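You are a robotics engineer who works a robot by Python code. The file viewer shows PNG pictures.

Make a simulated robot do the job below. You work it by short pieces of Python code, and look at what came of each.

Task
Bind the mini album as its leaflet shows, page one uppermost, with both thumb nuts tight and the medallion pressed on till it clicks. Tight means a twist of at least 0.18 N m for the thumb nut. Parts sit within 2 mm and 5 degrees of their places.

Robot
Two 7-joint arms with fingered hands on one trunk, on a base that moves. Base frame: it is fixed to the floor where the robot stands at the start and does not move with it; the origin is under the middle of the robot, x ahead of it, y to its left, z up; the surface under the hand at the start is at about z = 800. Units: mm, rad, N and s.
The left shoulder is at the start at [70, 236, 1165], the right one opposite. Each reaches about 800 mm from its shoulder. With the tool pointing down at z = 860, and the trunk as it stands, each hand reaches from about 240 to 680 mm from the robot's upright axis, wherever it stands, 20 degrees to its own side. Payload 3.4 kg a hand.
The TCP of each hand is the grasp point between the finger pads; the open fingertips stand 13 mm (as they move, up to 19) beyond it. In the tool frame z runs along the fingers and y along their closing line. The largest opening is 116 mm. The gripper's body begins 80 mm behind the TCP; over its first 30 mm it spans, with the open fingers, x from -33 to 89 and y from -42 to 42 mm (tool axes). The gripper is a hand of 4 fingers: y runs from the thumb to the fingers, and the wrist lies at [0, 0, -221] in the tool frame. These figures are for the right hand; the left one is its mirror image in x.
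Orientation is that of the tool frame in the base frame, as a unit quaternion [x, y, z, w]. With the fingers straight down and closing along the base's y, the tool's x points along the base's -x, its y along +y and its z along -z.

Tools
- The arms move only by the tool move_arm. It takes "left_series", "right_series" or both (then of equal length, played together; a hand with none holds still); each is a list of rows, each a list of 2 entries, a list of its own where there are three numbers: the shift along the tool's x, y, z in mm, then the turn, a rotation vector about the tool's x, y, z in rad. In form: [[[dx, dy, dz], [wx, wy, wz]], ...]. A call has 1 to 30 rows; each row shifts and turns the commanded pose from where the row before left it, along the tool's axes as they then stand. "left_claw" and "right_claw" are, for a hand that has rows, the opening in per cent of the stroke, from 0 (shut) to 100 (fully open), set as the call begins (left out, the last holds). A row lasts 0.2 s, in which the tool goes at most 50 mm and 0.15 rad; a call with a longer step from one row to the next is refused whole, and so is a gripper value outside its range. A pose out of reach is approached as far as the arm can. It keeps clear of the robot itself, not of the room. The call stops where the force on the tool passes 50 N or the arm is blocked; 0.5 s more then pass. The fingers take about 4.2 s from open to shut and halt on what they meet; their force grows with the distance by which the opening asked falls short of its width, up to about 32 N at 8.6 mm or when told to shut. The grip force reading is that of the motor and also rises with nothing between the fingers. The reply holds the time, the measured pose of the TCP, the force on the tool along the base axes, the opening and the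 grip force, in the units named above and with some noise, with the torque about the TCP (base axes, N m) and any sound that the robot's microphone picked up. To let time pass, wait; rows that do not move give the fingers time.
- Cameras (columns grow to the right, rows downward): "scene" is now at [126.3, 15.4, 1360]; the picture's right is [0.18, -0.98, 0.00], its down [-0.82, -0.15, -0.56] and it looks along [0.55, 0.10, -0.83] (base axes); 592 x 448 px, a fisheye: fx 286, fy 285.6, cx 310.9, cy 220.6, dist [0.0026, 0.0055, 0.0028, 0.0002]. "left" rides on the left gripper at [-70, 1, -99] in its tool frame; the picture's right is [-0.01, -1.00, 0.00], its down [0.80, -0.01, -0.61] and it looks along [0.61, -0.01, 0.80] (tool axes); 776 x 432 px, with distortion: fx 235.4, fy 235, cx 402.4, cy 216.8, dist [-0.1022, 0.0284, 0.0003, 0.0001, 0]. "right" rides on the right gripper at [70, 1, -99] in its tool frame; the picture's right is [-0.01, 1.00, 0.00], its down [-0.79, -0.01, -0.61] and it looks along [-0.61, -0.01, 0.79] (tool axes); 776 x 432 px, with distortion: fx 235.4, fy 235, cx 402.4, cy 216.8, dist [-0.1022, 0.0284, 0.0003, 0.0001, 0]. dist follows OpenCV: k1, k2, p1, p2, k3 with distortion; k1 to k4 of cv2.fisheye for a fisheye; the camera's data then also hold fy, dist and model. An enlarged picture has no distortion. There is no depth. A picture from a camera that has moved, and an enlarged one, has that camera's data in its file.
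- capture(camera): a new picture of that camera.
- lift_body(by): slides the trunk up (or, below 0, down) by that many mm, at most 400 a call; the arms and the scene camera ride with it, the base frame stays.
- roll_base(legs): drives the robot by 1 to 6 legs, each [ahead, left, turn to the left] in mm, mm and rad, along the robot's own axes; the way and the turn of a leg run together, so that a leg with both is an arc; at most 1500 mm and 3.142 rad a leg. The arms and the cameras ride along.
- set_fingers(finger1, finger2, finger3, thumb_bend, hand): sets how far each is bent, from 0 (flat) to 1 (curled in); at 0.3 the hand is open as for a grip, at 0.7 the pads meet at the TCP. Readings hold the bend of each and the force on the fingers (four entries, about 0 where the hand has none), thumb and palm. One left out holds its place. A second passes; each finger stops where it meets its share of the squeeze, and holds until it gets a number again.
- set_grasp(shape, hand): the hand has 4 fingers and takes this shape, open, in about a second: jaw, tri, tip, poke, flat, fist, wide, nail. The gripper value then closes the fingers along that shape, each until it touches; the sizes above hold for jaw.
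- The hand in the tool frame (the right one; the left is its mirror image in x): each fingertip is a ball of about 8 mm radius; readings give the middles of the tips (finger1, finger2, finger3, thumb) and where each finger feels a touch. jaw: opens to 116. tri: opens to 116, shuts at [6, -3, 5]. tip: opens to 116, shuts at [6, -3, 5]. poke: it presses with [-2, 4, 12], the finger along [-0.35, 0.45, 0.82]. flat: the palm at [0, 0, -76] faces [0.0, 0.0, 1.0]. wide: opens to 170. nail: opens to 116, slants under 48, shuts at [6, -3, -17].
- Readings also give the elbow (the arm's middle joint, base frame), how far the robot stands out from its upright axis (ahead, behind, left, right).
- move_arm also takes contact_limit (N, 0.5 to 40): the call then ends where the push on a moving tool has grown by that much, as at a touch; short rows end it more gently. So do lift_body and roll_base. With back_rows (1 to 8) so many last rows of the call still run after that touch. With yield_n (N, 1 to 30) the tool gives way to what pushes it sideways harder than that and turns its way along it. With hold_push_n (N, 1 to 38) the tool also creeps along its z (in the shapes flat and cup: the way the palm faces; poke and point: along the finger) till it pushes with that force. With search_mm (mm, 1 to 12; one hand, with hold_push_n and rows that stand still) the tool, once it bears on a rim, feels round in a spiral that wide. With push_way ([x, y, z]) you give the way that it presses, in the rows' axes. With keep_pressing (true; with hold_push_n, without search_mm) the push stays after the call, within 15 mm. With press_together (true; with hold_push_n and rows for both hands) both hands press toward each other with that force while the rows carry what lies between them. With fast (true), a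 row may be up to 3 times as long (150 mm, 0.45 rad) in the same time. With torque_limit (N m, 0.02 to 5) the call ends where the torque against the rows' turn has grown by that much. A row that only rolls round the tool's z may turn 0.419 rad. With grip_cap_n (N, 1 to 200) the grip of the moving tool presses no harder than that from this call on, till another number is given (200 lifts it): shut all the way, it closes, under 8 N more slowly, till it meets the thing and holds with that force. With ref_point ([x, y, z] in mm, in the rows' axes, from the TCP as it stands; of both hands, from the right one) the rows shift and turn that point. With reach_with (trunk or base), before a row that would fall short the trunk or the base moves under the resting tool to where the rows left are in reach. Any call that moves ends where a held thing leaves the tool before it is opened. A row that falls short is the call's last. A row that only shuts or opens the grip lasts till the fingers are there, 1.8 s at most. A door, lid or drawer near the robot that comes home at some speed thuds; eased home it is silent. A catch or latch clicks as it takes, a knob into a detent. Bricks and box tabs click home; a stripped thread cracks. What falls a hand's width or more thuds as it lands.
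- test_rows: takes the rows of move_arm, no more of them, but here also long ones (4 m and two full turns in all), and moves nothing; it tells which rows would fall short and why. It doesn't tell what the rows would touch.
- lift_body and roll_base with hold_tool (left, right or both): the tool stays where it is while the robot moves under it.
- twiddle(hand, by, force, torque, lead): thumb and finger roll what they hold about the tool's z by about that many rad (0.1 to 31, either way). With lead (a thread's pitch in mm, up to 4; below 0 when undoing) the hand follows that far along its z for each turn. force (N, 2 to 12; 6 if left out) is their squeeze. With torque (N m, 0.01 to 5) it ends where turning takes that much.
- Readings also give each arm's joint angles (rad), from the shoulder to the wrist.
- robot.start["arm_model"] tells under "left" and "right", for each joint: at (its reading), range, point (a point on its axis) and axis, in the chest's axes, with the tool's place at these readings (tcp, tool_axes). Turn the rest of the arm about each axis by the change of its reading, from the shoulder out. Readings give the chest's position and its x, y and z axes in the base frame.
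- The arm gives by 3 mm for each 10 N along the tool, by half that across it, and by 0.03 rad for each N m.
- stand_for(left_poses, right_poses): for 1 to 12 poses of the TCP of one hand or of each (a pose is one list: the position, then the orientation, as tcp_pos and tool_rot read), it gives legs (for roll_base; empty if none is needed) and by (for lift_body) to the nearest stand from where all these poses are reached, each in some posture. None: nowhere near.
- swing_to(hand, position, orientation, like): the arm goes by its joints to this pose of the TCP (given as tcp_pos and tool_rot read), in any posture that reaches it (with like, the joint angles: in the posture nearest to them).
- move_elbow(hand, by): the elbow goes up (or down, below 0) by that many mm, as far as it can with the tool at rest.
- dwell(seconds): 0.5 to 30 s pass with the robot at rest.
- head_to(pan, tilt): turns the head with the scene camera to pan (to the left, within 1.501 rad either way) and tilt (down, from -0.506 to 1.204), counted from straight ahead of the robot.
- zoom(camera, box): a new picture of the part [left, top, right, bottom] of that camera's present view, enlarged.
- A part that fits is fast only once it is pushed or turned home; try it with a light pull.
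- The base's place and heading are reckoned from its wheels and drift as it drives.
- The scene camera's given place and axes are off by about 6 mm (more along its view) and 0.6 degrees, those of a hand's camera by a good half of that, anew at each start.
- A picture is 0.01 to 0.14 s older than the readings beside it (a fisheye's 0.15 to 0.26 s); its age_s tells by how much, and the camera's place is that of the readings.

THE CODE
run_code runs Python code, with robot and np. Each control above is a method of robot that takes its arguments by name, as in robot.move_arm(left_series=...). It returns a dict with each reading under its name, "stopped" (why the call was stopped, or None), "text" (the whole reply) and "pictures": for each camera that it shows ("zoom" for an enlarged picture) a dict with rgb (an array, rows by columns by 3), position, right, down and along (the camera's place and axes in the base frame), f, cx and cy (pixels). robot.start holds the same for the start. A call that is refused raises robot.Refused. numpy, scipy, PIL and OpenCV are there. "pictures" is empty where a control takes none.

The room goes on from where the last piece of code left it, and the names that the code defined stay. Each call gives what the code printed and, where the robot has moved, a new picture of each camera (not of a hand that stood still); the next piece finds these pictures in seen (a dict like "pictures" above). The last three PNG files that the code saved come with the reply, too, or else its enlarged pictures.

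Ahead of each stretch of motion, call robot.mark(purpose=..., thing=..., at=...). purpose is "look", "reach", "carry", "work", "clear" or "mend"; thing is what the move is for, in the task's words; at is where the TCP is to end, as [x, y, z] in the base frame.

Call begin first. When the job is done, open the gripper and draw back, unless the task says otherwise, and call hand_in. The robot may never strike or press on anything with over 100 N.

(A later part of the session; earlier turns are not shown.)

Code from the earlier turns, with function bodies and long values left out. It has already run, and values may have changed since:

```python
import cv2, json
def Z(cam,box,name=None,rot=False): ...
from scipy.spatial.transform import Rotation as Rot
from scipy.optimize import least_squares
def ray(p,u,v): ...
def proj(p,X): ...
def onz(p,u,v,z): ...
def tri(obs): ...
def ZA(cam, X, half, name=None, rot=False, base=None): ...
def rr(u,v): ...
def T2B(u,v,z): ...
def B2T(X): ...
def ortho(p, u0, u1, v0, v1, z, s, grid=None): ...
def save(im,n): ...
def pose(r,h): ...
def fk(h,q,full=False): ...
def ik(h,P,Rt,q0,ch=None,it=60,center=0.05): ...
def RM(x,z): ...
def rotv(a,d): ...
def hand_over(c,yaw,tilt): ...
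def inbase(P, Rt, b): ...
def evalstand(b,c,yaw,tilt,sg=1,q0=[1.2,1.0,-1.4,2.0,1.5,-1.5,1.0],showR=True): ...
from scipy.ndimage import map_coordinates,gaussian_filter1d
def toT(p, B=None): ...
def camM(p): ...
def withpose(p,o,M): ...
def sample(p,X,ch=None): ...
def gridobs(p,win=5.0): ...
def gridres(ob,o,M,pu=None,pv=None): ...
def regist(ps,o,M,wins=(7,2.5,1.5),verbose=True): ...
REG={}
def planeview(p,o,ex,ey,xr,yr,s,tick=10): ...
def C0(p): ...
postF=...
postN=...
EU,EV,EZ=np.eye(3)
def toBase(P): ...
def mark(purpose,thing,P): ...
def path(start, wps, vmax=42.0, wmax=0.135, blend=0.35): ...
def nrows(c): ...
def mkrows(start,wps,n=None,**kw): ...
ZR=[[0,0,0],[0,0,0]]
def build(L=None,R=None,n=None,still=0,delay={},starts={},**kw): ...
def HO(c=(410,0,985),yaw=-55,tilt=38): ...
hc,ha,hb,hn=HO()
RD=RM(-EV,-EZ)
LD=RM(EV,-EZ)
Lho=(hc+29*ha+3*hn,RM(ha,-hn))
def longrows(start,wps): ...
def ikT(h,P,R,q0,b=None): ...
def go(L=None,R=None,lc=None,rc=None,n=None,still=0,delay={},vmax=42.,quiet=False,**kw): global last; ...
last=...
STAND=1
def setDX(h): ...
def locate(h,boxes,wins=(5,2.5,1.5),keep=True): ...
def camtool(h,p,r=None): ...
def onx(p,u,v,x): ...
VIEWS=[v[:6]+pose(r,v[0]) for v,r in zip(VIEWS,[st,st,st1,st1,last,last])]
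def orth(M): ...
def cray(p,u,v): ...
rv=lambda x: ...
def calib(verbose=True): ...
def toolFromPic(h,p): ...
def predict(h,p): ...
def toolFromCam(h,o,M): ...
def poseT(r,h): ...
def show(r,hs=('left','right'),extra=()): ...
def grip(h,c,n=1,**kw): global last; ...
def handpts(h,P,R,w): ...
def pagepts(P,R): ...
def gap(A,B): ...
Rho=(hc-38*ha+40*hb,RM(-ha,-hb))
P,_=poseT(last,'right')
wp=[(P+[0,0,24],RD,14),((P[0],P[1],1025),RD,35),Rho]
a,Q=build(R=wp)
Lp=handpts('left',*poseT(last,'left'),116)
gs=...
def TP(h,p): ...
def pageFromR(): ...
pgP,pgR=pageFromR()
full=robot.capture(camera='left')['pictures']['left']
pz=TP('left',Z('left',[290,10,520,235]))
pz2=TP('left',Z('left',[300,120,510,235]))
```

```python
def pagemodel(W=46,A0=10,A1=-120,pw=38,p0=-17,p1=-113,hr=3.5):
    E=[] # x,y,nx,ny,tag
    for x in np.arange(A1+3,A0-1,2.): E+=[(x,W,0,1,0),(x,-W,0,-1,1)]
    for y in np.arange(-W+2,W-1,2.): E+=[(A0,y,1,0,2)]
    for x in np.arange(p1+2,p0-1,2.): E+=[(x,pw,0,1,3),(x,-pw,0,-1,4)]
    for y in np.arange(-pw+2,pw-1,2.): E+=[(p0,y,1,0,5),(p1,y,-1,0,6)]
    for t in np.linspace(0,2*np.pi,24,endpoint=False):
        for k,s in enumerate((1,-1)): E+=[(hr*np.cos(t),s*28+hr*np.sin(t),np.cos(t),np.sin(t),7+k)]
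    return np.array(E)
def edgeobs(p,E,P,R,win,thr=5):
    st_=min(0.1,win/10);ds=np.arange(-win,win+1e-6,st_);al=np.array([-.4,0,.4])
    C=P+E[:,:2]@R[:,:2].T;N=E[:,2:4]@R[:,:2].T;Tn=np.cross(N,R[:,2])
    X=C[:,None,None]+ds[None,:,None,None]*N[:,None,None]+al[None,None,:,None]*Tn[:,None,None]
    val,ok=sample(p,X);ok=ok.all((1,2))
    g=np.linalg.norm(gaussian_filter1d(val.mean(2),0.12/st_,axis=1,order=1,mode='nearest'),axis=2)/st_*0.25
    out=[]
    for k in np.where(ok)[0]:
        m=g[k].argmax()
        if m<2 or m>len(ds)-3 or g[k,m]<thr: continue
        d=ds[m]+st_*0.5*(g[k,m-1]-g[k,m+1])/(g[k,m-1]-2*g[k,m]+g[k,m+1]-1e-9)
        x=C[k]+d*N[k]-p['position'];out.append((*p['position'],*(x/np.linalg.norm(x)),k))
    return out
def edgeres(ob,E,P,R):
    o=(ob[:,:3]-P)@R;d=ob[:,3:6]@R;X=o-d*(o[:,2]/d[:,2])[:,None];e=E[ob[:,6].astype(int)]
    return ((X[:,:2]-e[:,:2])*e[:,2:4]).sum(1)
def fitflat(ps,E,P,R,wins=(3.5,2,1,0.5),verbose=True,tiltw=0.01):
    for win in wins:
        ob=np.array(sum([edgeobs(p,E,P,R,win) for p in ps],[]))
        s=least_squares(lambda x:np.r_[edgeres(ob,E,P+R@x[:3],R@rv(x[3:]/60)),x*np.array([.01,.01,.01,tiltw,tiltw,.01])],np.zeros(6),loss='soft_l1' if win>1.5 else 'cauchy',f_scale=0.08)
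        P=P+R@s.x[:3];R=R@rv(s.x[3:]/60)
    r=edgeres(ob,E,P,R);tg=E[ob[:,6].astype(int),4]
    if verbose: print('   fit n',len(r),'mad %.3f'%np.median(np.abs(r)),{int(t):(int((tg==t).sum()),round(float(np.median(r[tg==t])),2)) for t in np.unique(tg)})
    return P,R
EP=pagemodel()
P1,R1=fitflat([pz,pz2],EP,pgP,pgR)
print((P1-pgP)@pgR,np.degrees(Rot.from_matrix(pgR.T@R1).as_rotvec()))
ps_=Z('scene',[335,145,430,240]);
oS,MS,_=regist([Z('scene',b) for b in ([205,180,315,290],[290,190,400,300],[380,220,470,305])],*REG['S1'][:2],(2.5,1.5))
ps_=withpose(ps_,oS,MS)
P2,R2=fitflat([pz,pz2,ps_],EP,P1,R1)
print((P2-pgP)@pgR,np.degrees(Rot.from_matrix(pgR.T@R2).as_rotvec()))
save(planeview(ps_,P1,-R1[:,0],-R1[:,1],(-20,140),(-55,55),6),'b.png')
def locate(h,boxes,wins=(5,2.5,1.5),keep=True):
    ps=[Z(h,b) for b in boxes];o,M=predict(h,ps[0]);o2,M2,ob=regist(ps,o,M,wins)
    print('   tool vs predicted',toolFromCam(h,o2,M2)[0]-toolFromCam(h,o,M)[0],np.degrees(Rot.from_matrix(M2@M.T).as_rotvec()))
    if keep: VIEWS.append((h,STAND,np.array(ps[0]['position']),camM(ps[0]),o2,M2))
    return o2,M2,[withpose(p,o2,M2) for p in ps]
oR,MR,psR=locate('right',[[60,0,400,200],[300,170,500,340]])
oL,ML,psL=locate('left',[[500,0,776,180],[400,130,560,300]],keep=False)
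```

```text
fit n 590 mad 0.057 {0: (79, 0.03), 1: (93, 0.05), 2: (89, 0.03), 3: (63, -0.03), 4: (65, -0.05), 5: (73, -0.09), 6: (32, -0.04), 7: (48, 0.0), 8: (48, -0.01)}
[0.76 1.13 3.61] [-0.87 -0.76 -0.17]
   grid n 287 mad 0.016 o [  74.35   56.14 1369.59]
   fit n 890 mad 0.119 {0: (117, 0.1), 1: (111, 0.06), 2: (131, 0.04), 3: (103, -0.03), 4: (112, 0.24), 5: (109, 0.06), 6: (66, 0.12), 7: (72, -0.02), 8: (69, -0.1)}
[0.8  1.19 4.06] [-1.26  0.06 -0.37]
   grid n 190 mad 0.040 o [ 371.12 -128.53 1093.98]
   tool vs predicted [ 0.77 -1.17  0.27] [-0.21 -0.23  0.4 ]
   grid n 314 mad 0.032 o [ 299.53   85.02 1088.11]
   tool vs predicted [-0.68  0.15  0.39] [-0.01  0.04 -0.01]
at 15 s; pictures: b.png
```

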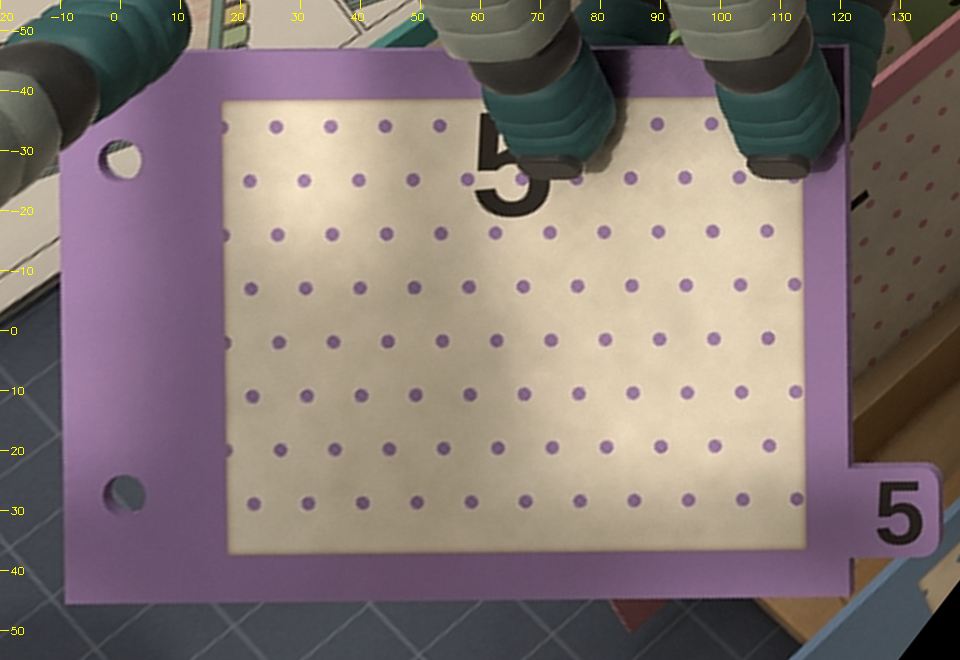

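```python
tgt=(P1+R1@np.array([-26,0,-2.9]),R1)
mark('reach','page 5',tgt[0])
go(L=[tgt],lc=90,vmax=20)
def pagepics():
    return [TP('left',Z('left',b)) for b in ([250,0,560,175],[290,140,520,270])]
pp=pagepics();P2,R2=fitflat(pp,EP,P1,R1)
PL,RL=poseT(last,'left');print('page in L',RL.T@(P2-PL),np.degrees(Rot.from_matrix(RL.T@R2).as_rotvec()),last['left_fingertips'])
p=Z('right',[330,170,480,360],'a.png')
```

```text
t 16.5 stopped: None
  left T [433.3  17.1 987.9] F [0.2, 0.2, 0.6] Tq [0.02, 0.0, -0.02] w 105.1 grip 0.0 [0.0, 0.0, 0.1, 0.0, 0.1, 0.0] q [ 1.05  0.72 -1.17  2.11  0.96 -0.92  0.38]
  * right_touch [[18.8, 1.1, 3.9], [-18.2, 0.5, 4.1], [-18.5, -0.9, 3.7], [18.1, -0.2, 3.5]]
   err left [ 0.11 -0.7   0.61] [-0.11 -0.02  0.07]
   fit n 357 mad 0.018 {0: (61, 0.01), 1: (67, 0.02), 2: (45, 0.01), 3: (44, -0.01), 4: (55, -0.02), 5: (37, 0.01), 7: (24, -0.01), 8: (24, -0.0)}
page in L [26.69  0.22  3.63] [ 0.14 -0.47  0.26] [[-18.4, 60.6, 4.7], [19.6, 60.7, 5.2], [18.9, -59.4, 5.9], [-18.9, -59.1, 5.5]]
at 16 s; pictures: scene, left, a.png
```

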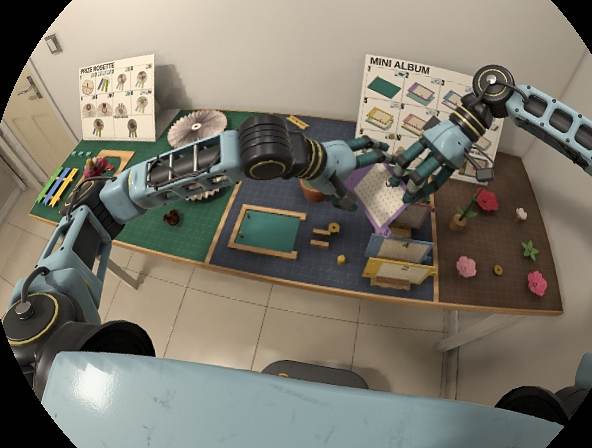

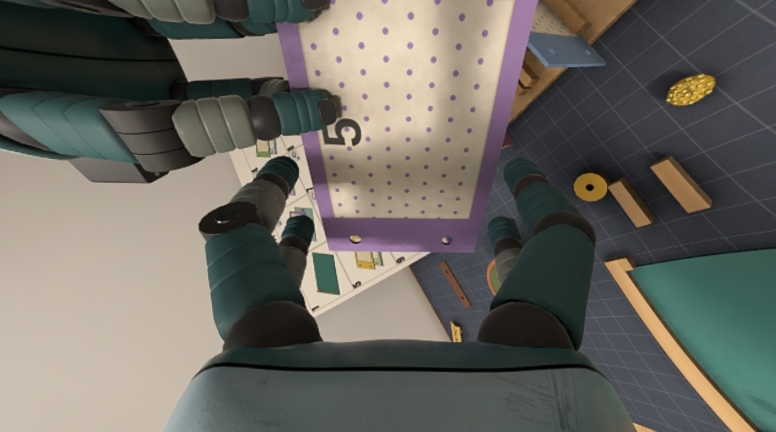

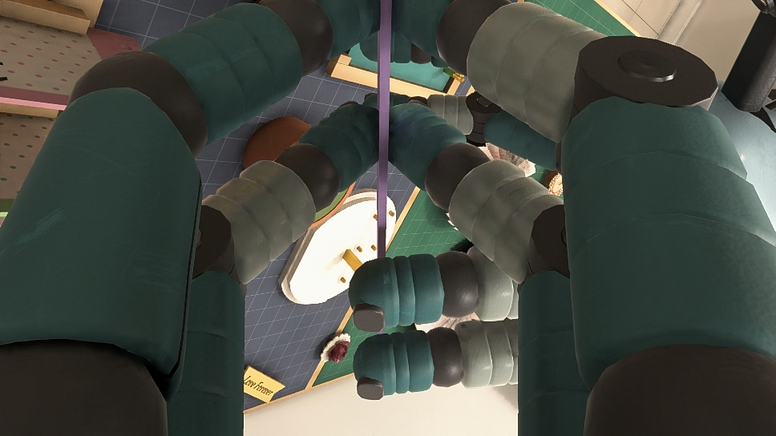

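```python
grip('left',0,grip_cap_n=10)
show(last,['right'])
def inL(P,R,E=EP,wins=(2.5,1,0.5)):
    pp=pagepics();P,R=fitflat(pp,E,P,R,wins)
    PL,RL=poseT(last,'left');print('page in L',RL.T@(P-PL),np.degrees(Rot.from_matrix(RL.T@R).as_rotvec()));return P,R,(RL.T@(P-PL),RL.T@R)
P2,R2,rel=inL(P2,R2)
p=Z('right',[330,170,480,360],'a.png')
```

```text
t 18.0 stopped: None
  left T [433.2  17.1 987.7] F [1.0, 0.2, 0.9] Tq [0.03, 0.0, 0.01] w 88.3 grip 9.7 [8.4, 8.5, 8.1, 0.0, 9.4, 0.0] q [ 1.05  0.72 -1.17  2.11  0.96 -0.92  0.38]
  * left_mean force [-0.07, 0.03, -0.12]
  * left_touch [[-18.5, 45.7, 4.1], [19.5, 46.5, 3.6], [18.5, -45.6, 2.7], [-18.5, -46.0, 3.7]]
  * right_mean force [0.11, -0.02, 0.05]
  * right_touch [[18.4, 2.6, 4.1], [-18.3, 0.9, 3.8], [-18.8, -0.4, 4.4], [18.6, -0.2, 5.1]]
   left_fingertips [[-18.8, 52.3, 5.5], [18.9, 52.0, 5.0], [19.2, -50.8, 4.9], [-18.2, -51.2, 5.0]]
t 18.0 stopped: None
  right T [ 391.6  -42.1 1017.9] F [-0.2, 0.2, 0.4] Tq [0.01, 0.0, 0.01] w 0.0 grip 15.7 [15.1, 14.4, 14.3, 0.0, 15.2, 0.0] q [ 1.92  0.7  -1.96  1.56 -0.63  1.34  1.62]
  * left_mean force [-0.07, 0.03, -0.12]
  * left_touch [[-18.5, 45.7, 4.1], [19.5, 46.5, 3.6], [18.5, -45.6, 2.7], [-18.5, -46.0, 3.7]]
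  * right_mean force [0.11, -0.02, 0.05]
  * right_touch [[18.4, 2.6, 4.1], [-18.3, 0.9, 3.8], [-18.8, -0.4, 4.4], [18.6, -0.2, 5.1]]
   fit n 338 mad 0.021 {0: (49, 0.01), 1: (59, 0.02), 2: (45, 0.02), 3: (44, -0.01), 4: (56, -0.01), 5: (37, 0.01), 7: (24, 0.01), 8: (24, -0.0)}
page in L [27.07  0.94  2.78] [ 0.6  -0.49  0.41]
at 18 s; pictures: scene, left, a.png
```

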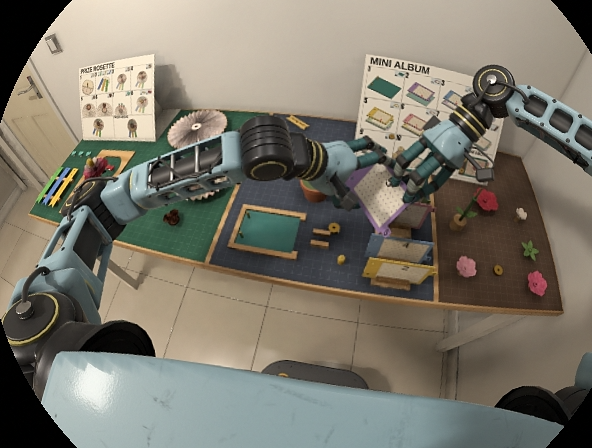

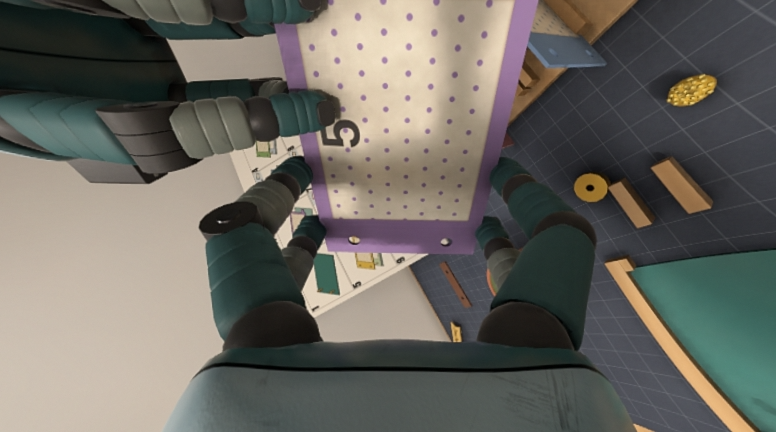

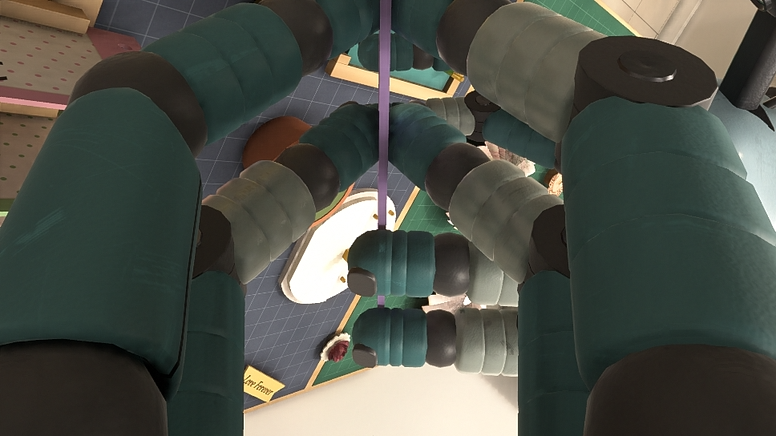

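```python
mark('clear','page 5',poseT(last,'right')[0]+28*hb)
grip('right',11)
P2,R2,rel=inL(P2,R2)
PM=(postF+postN)/2
def Lfor(rel,z,dv=0,du=0):
    R=LD@rel[1].T;return (np.array([PM[0]+du,PM[1]+dv,z])-R@rel[0],R)
def pageL(P,R):
    g=np.array([(x,y,4) for x in np.linspace(-110,38,30) for y in np.linspace(-48,48,20)]);return np.c_[g@R.T+P,np.full(len(g),1.5)]
def part(rel,unext):
    PR,RR=poseT(last,'right');PL,RL=poseT(last,'left')
    wR=[(PR+30*hb,RR,18),((unext,-112,1010),RD),((unext,-111,935),RD,35)] if unext else [(PR+30*hb,RR,18)]
    t=Lfor(rel,836)
    wL=[(PL-10*hb+[0,6,0],RL,10),(t[0]+[0,-25,50],t[1]),(*t,18)]
    a,Q=build(L=wL,R=wR,delay={'left':2})
    gs=[(round(gap(handpts('right',*r,12),pageL(*l))),round(gap(handpts('right',*r,12),handpts('left',*l,90))),round(pageL(*l)[:,2].min())) for l,r in zip(Q['left'],Q['right'])];print(gs)
    return wL,wR
wL,wR=part(rel,370.5)
```

```text
t 19.5 stopped: None
  right T [ 390.5  -40.9 1017.2] F [-0.3, 0.9, -0.3] Tq [-0.04, -0.04, -0.02] w 13.5 grip 0.2 [0.0, 0.0, 0.1, 0.1, 0.0, 0.0] q [ 1.92  0.7  -1.96  1.56 -0.63  1.34  1.62]
  * left_mean force [-0.34, 0.05, 0.02]
  * left_touch [[-19.5, 46.2, 4.0], [18.5, 45.6, 4.1], [20.0, -46.4, 3.8], [-18.8, -46.1, 3.8]]
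  * right_mean force [-0.06, -0.07, 0.5]
   right_fingertips [[19.3, 14.0, 5.2], [-19.2, 13.5, 3.7], [-19.5, -13.6, 4.7], [17.6, -14.9, 4.3]]
   fit n 342 mad 0.023 {0: (45, 0.01), 1: (59, 0.02), 2: (45, 0.01), 3: (52, -0.01), 4: (56, -0.02), 5: (37, 0.02), 7: (24, -0.01), 8: (24, 0.0)}
page in L [27.09  0.9   2.95] [ 0.57 -0.87  0.38]
[(0, 7, 947), (0, 8, 947), (0, 10, 947), (8, 15, 945), (15, 24, 940), (23, 45, 933), (31, 70, 925), (40, 96, 918), (59, 105, 912), (83, 114, 906), (110, 127, 901), (138, 143, 896), (169, 162, 892), (200, 184, 888), (223, 199, 881), (233, 208, 866), (235, 210, 850), (237, 212, 837), (238, 213, 832)]
at 20 s; pictures: scene, right, 154_zoom.png, 155_zoom.png
```

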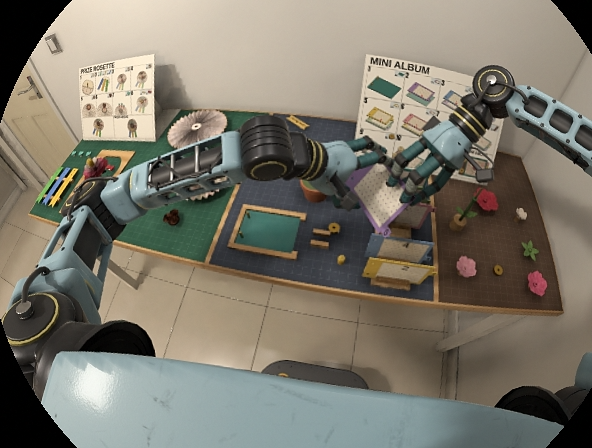

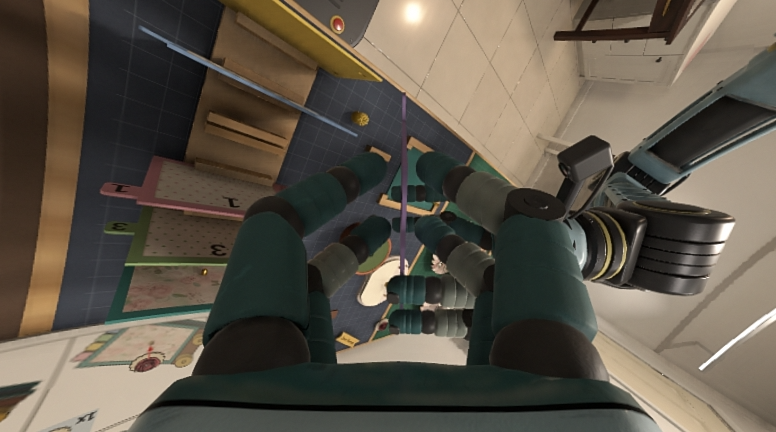

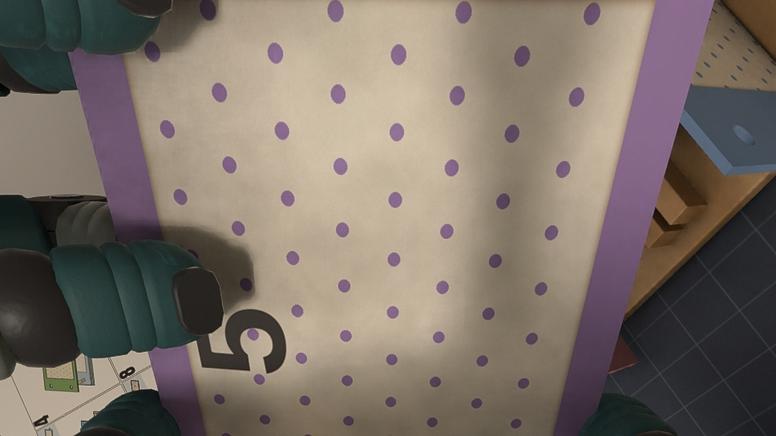

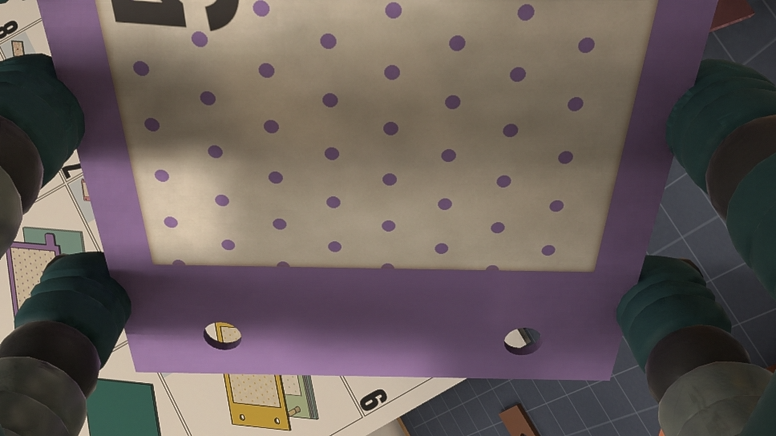

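```python
RACK={'2':321.5,'4':369.5,'1':465.5,'3':513.5,'c':561.5}
def statics():
    S=[(u,v,906,3) for u in RACK.values() for v in np.arange(-155,-4,5.)]+[(u,-6,z,3) for u in RACK.values() for z in np.arange(810,905,5.)]
    S+=[(522+r*np.cos(t),127+r*np.sin(t),870,4) for t in np.linspace(0,6.28,50) for r in (20,40)]
    S+=[(490,-235,z,10) for z in np.arange(800,950,8.)]
    return np.array(S)
def checkstatic(Q,h,w,load=None):
    S=statics();return min(min(gap(S,handpts(h,*q,w)),gap(S,load(*q)) if load else 999) for q in Q[h])
a,Q=build(L=wL,R=wR,delay={'left':2});g=checkstatic(Q,'left',90,pageL),checkstatic(Q,'right',12);print(g)
if min(g)>10:
    mark('carry','page 5',wL[-1][0]);go(L=wL,R=wR,delay={'left':2})
```

```text
(np.float64(27.488881315335234), np.float64(16.182697627202867))
t 23.7 stopped: None
  left T [395.5 248.  838.2] F [0.3, 0.2, 0.3] Tq [0.03, 0.0, -0.01] w 88.4 grip 10.0 [9.2, 8.5, 8.1, 0.1, 9.5, 0.0] q [ 1.    0.88 -1.22  1.88  1.18 -1.58  0.94]
  right T [ 372.2 -111.   934.7] F [0.2, -0.2, 0.9] Tq [0.01, 0.04, -0.03] w 13.5 grip 0.2 [0.1, 0.0, 0.1, 0.0, 0.0, 0.0] q [ 1.99  0.77 -2.07  2.01 -1.38  1.27  1.14]
  * left_touch [[-19.1, 46.4, 4.3], [18.5, 46.1, 4.0], [18.7, -46.2, 4.0], [-18.7, -45.2, 3.6]]
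   err left [ 0.77  2.14 -0.34] [ 0.13 -0.16 -0.16]
   err right [ 1.72 -0.05 -0.29] [-0.14 -0.22 -0.24]
at 24 s; pictures: scene, right, left
```

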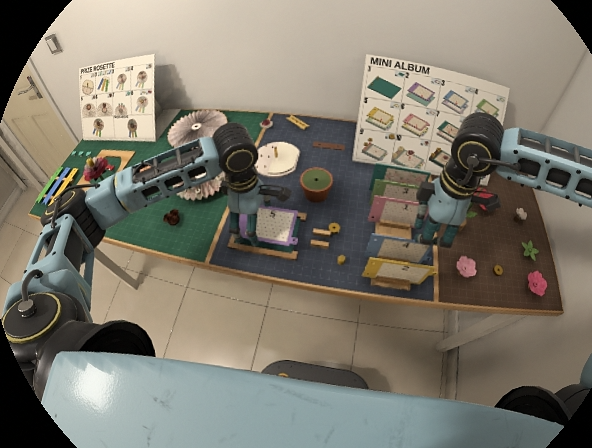

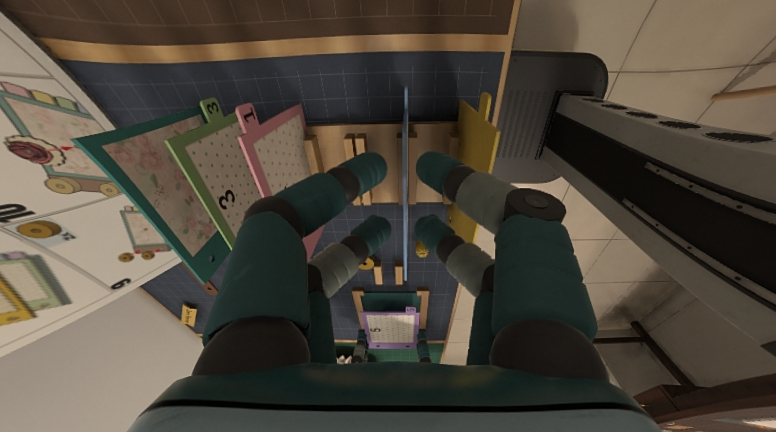

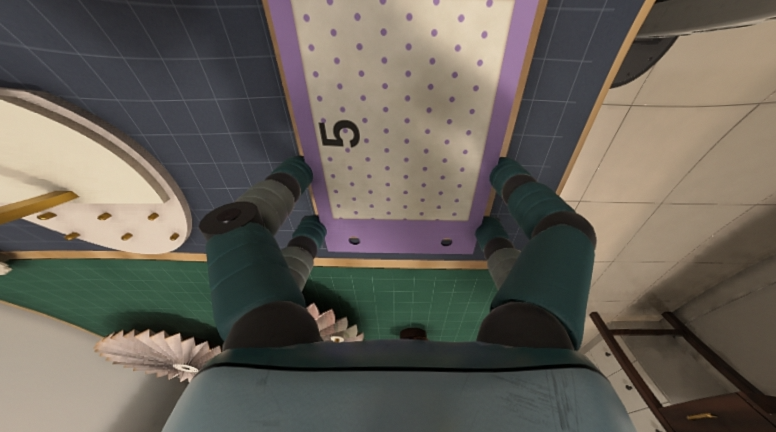

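```python
LB=[[60,0,300,190],[500,0,680,170],[290,200,520,290]]
def measureL(rel,E=EP,keep=False,pic=None):
    o,M,ps=locate('left',LB,keep=keep,wins=(4,2,1.2))
    PL,RL=toolFromCam('left',o,M)
    pp=[withpose(p,o,M) for p in pagepics()]
    P,R=fitflat(pp,E,PL+RL@rel[0],RL@rel[1],(2.5,1,0.5))
    rel2=(RL.T@(P-PL),RL.T@R)
    print('page in L',rel2[0],np.degrees(Rot.from_matrix(rel2[1]).as_rotvec()),'tool',PL)
    print('holes - posts: far',P+28*R[:,1]-postF,'near',P-28*R[:,1]-postN,'rot',np.degrees(Rot.from_matrix(R@LD.T).as_rotvec()))
    if pic:
        z=withpose(Z('left',[335,215,465,270]),o,M);im=z['rgb'].copy()
        for c in (postF,postN):
            for q in proj(z,[c+[2.1*np.cos(t),2.1*np.sin(t),0] for t in np.linspace(0,6.28,12)]): cv2.circle(im,(int(round(q[0])),int(round(q[1]))),1,(255,0,0),-1)
        save(im,pic)
    return (PL,RL),(P,R),rel2
tl,pgp,rel=measureL(rel,keep=True,pic='a.png')
SB=([205,180,315,290],[290,190,400,300],[380,220,470,305],[250,110,370,210])
oS,MS,_=regist([Z('scene',b) for b in SB],oS,MS,(2.5,1.5))
ps_=withpose(Z('scene',[222,190,312,265]),oS,MS);save(ps_['rgb'],'b.png')
save(planeview(ps_,pgp[0],-pgp[1][:,0],-pgp[1][:,1],(-20,140),(-55,55),6),'c.png')
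ob=np.array(edgeobs(ps_,EP,*pgp,1.5));r=edgeres(ob,EP,*pgp);tg=EP[ob[:,6].astype(int),4];print({int(t):round(float(np.median(r[tg==t])),2) for t in np.unique(tg)})
```

```text
grid n 67 mad 0.011 o [393.61 175.36 938.66]
   tool vs predicted [-0.46 -0.4   0.53] [-0.07 -0.01 -0.04]
   fit n 359 mad 0.021 {0: (59, 0.01), 1: (59, 0.02), 2: (45, 0.02), 3: (55, -0.01), 4: (56, -0.01), 5: (37, 0.01), 7: (24, -0.01), 8: (24, -0.02)}
page in L [27.07  0.93  2.9 ] [ 0.58 -0.82  0.34] tool [395.04 247.59 838.72]
holes - posts: far [0.39 1.62 9.63] near [0.49 1.8  9.18] rot [ 0.12 -0.15 -0.17]
   grid n 600 mad 0.075 o [  73.96   56.71 1369.38]
{0: 0.15, 1: -0.12, 2: 0.33, 3: -0.03, 4: -0.41, 5: -0.14, 6: -0.1, 8: 0.06}
at 24 s; pictures: a.png, b.png, c.png
```

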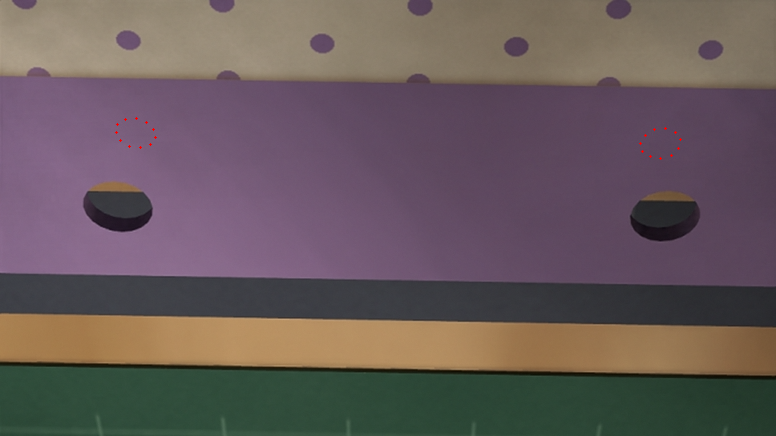

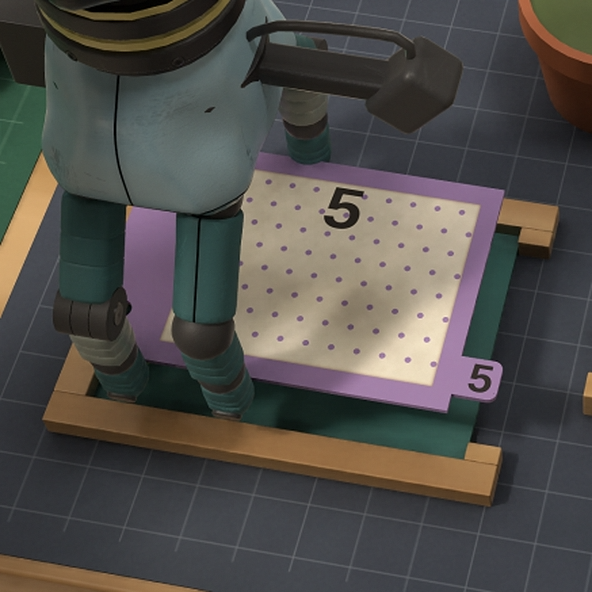

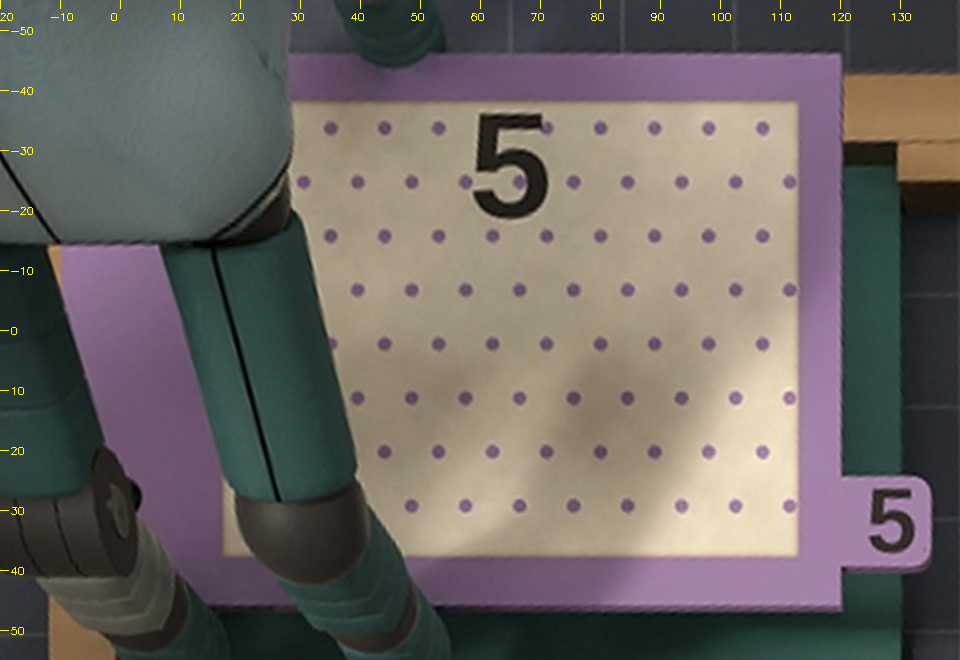

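```python
def go(L=None,R=None,lc=None,rc=None,n=None,still=0,delay={},vmax=42.,quiet=False,starts={},**kw):
    global last
    a,Q=build(L,R,n,still,delay,starts,vmax=vmax)
    if lc is not None:a['left_claw']=lc
    if rc is not None:a['right_claw']=rc
    last=robot.move_arm(**a,**kw)
    if not quiet:
        hs=[h for h,w in (('left',L),('right',R)) if w is not None]
        show(last,hs)
        for h,w in (('left',L),('right',R)):
            if w is not None:
                P,M=poseT(last,h);print('   err',h,P-np.array(w[-1][0]),np.degrees(Rot.from_matrix(M@w[-1][1].T).as_rotvec()))
    return last
mark('carry','page 5',Lfor(rel,821.5)[0])
go(L=[Lfor(rel,830.0)],starts={'left':tl},n=3)
tl,pgp,rel=measureL(rel,pic='a.png')
```

```text
t 24.8 stopped: None
  left T [394.3 245.9 831.2] F [-0.4, 0.3, -0.5] Tq [-0.02, 0.04, 0.0] w 88.6 grip 10.1 [9.0, 8.5, 7.9, 0.0, 9.6, 0.0] q [ 1.    0.87 -1.23  1.87  1.18 -1.58  0.94]
  * left_touch [[-19.2, 46.0, 3.6], [18.9, 46.5, 4.4], [18.5, -46.6, 4.2], [-19.7, -46.3, 3.4]]
   err left [-0.37  0.02 -1.27] [ 0.06  0.36 -0.15]
   grid n 68 mad 0.008 o [393.36 173.81 932.73]
   tool vs predicted [0.21 0.13 1.56] [ 0.06 -0.36 -0.02]
   fit n 360 mad 0.022 {0: (59, 0.02), 1: (60, 0.02), 2: (45, 0.02), 3: (55, -0.02), 4: (56, -0.02), 5: (37, 0.01), 7: (24, -0.01), 8: (24, -0.02)}
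page in L [27.06  0.92  2.9 ] [ 0.58 -0.82  0.34] tool [394.52 246.03 832.79]
holes - posts: far [-0.13  0.06  3.62] near [-0.03  0.23  3.33] rot [ 0.12 -0.01 -0.17]
at 25 s; pictures: scene, left, a.png
```

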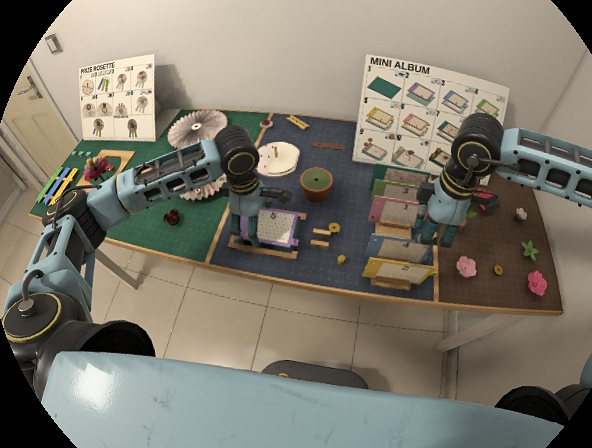

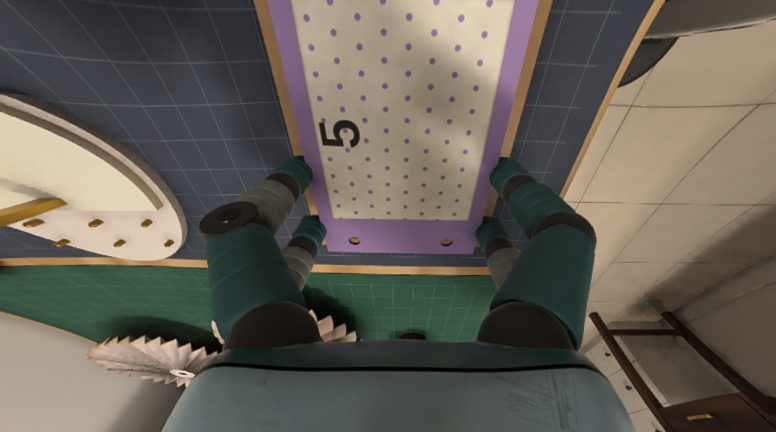

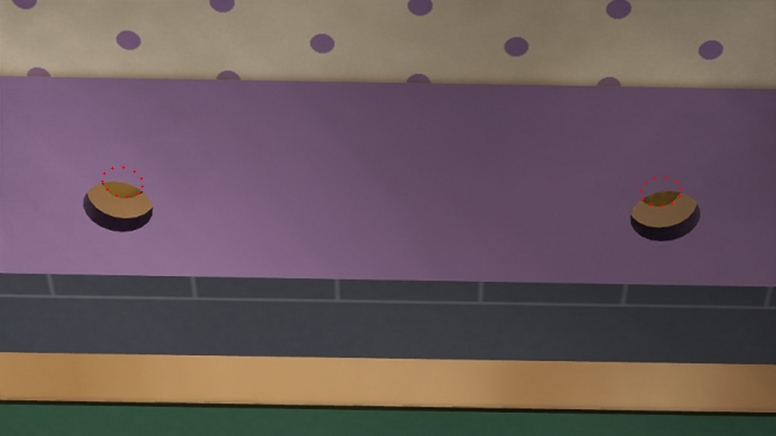

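```python
go(L=[Lfor(rel,820.5)],starts={'left':tl},n=4,contact_limit=3)
tl,pgp,rel=measureL(rel,pic='a.png')
p=Z('right',[350,290,435,365],'b.png',True)
```

```text
t 26.1 stopped: None
  left T [395.3 246.1 824.5] F [-0.2, -0.3, 1.2] Tq [0.0, -0.02, 0.0] w 88.6 grip 9.9 [9.0, 8.3, 7.9, 0.1, 9.5, 0.0] q [ 0.98  0.87 -1.23  1.85  1.17 -1.56  0.94]
  * left_touch [[-19.3, 46.2, 4.8], [18.6, 46.2, 3.7], [18.9, -45.2, 3.9], [-19.2, -46.1, 3.9]]
   err left [0.57 0.25 1.52] [0.12 0.44 0.25]
   grid n 59 mad 0.008 o [395.1  174.62 924.23]
   tool vs predicted [ 0.09  0.57 -0.33] [-0.08 -0.07 -0.21]
   fit n 350 mad 0.021 {0: (59, 0.01), 1: (59, 0.02), 2: (41, 0.01), 3: (55, -0.02), 4: (56, -0.02), 5: (37, 0.01), 7: (24, -0.01), 8: (19, 0.02)}
page in L [27.05  0.9   2.89] [ 0.58 -0.82  0.33] tool [395.34 246.72 824.19]
holes - posts: far [ 0.55  0.84 -5.2 ] near [ 0.65  0.8  -5.12] rot [0.04 0.37 0.05]
at 26 s; pictures: scene, left, a.png, b.png
```

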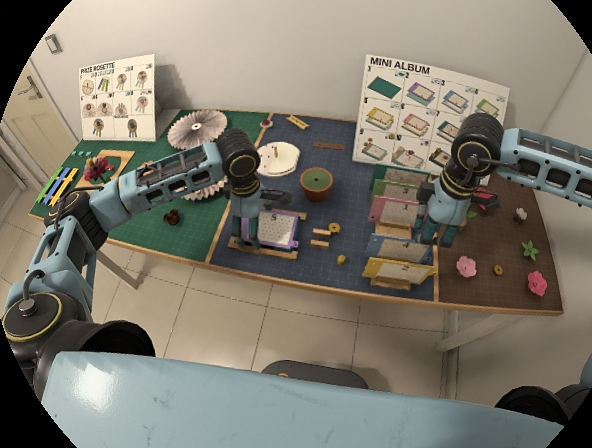

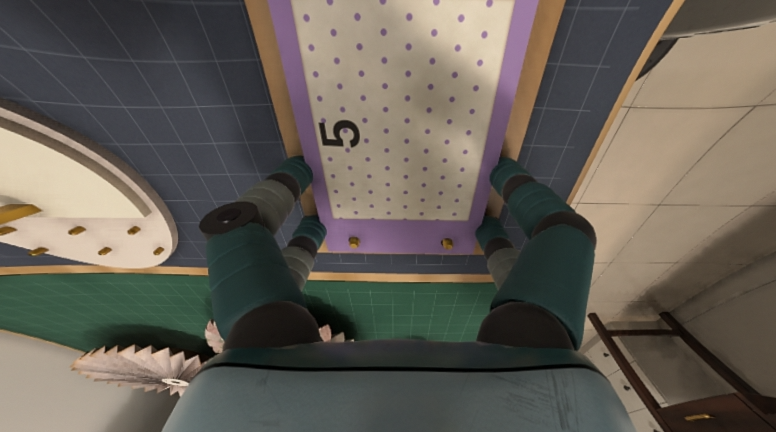

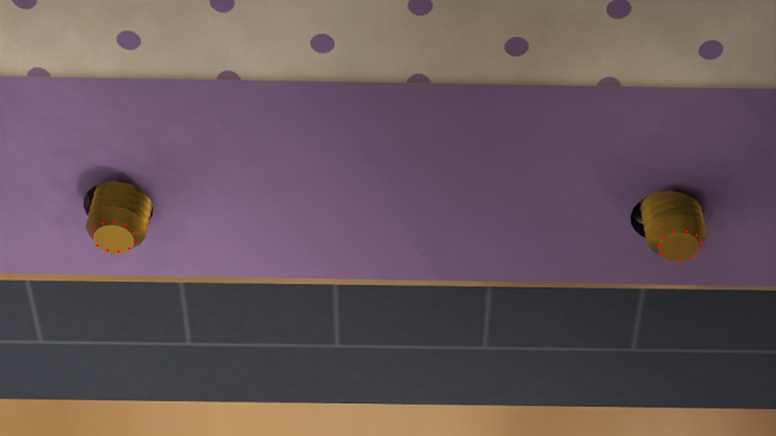

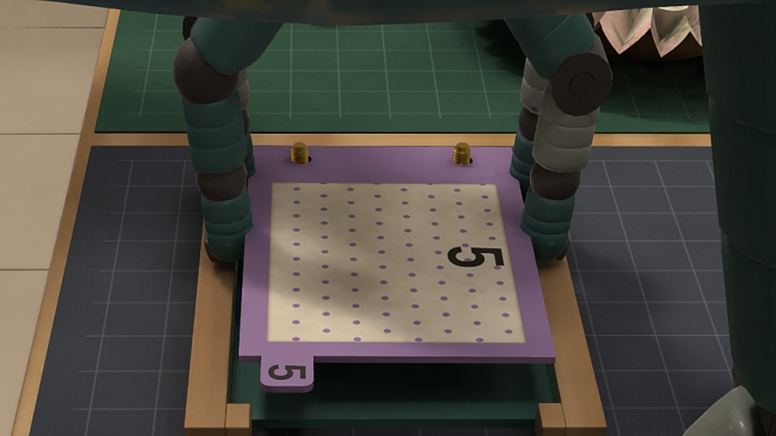

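```python
mark('clear','page 5',tl[0])
grip('left',88)
p=Z('right',[350,290,435,365],'b.png',True)
def checkflat(z,E=EP):
    o,M,ps=locate('left',LB,keep=False,wins=(4,2,1.2))
    pp=[withpose(p,o,M) for p in pagepics()]
    P,R=fitflat(pp,E,np.array([PM[0],PM[1],z]),LD,(2.5,1,0.5))
    print('lies at',P-[PM[0],PM[1],0],np.degrees(Rot.from_matrix(R@LD.T).as_rotvec()));save(pp[1]['rgb'],'a.png')
    return toolFromCam('left',o,M),P,R
tl,_,_=checkflat(805.5)
```

```text
t 27.1 stopped: None
  left T [395.3 246.1 824. ] F [-0.2, 0.6, -0.1] Tq [-0.03, 0.03, 0.01] w 103.8 grip 0.0 [0.1, 0.0, 0.1, 0.1, 0.1, 0.0] q [ 0.98  0.86 -1.23  1.85  1.17 -1.56  0.94]
  * left_mean force [0.17, -0.02, -0.23]
  * right_mean force [0.21, 0.04, -0.03]
   left_fingertips [[-19.1, 58.5, 5.7], [18.6, 58.4, 4.6], [18.8, -59.3, 4.9], [-18.9, -59.5, 4.7]]
   grid n 59 mad 0.007 o [395.45 174.61 923.83]
   tool vs predicted [-0.01  0.61 -0.24] [-0.09 -0.05 -0.02]
   fit n 252 mad 0.028 {0: (66, 0.03), 1: (66, 0.02), 2: (5, -0.06), 3: (53, -0.04), 4: (53, -0.03), 5: (4, 0.08), 7: (2, -0.13), 8: (3, -0.04)}
lies at [  0.52  -7.34 817.28] [6.01 0.15 0.45]
at 28 s; pictures: scene, left, b.png, a.png
```

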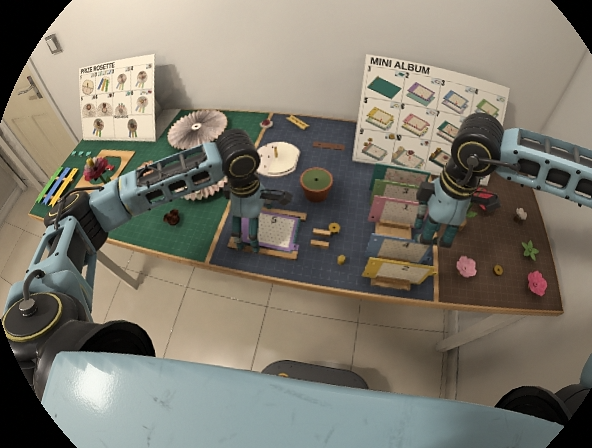

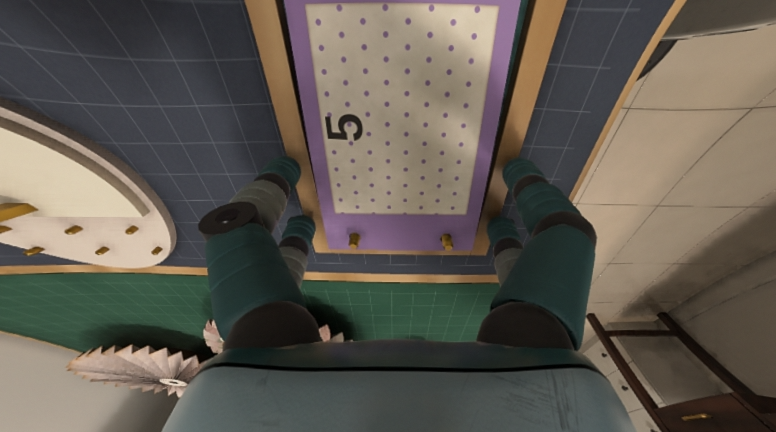

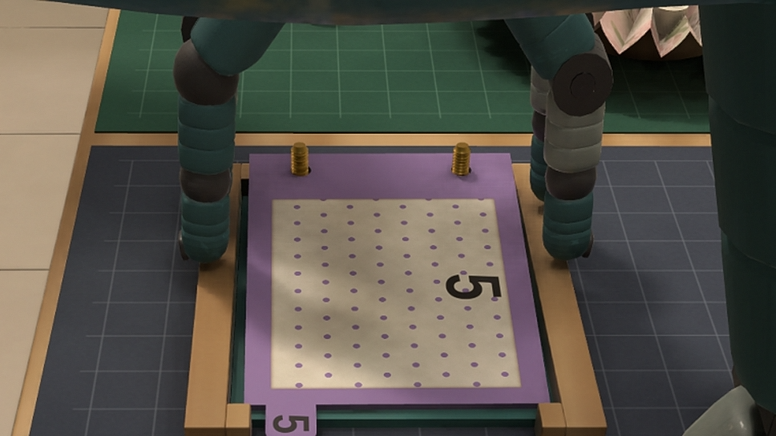

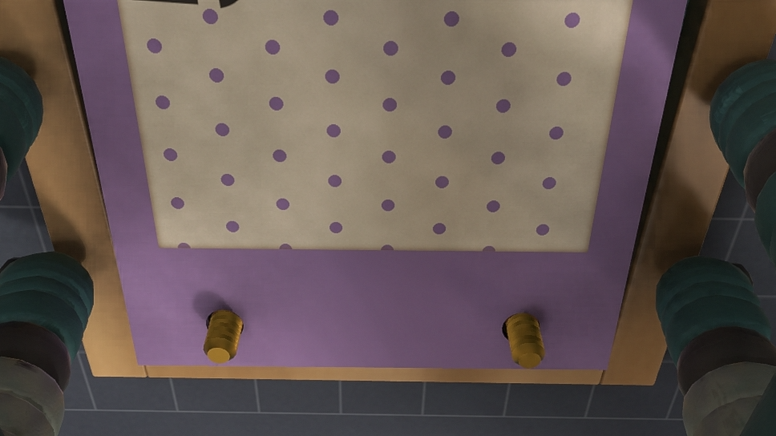

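```python
def checkflat(z,E=EP,tilt=0):
    o,M,ps=locate('left',LB,keep=False,wins=(4,2,1.2))
    pp=[withpose(p,o,M) for p in pagepics()]
    P,R=fitflat(pp,E,np.array([PM[0],PM[1],z]),rotv(EU,tilt)@LD,(2.5,1,0.5))
    print('lies at',P-[PM[0],PM[1],0],np.degrees(Rot.from_matrix(R@LD.T).as_rotvec()))
    return toolFromCam('left',o,M),P,R
tl,P,R=checkflat(818,tilt=6)
a=Z('left',[335,225,375,255])['rgb'];b=Z('left',[427,225,467,255])['rgb']
c=Z('right',[362,308,422,335])['rgb'][::-1,::-1]
save(np.vstack([np.hstack([a,b]),np.hstack([c,c*0])]),'a.png')
p=Z('scene',[222,190,312,265],'b.png')
```

```text
grid n 59 mad 0.008 o [395.46 174.61 923.83]
   tool vs predicted [-0.01  0.61 -0.24] [-0.09 -0.05 -0.02]
   fit n 416 mad 0.030 {0: (70, 0.03), 1: (70, 0.03), 2: (45, 0.01), 3: (56, -0.03), 4: (56, -0.03), 5: (37, -0.02), 6: (37, -0.02), 7: (23, 0.01), 8: (22, 0.03)}
lies at [  0.42   0.6  818.13] [ 6.04 -0.06  0.42]
at 28 s; pictures: a.png, b.png
```

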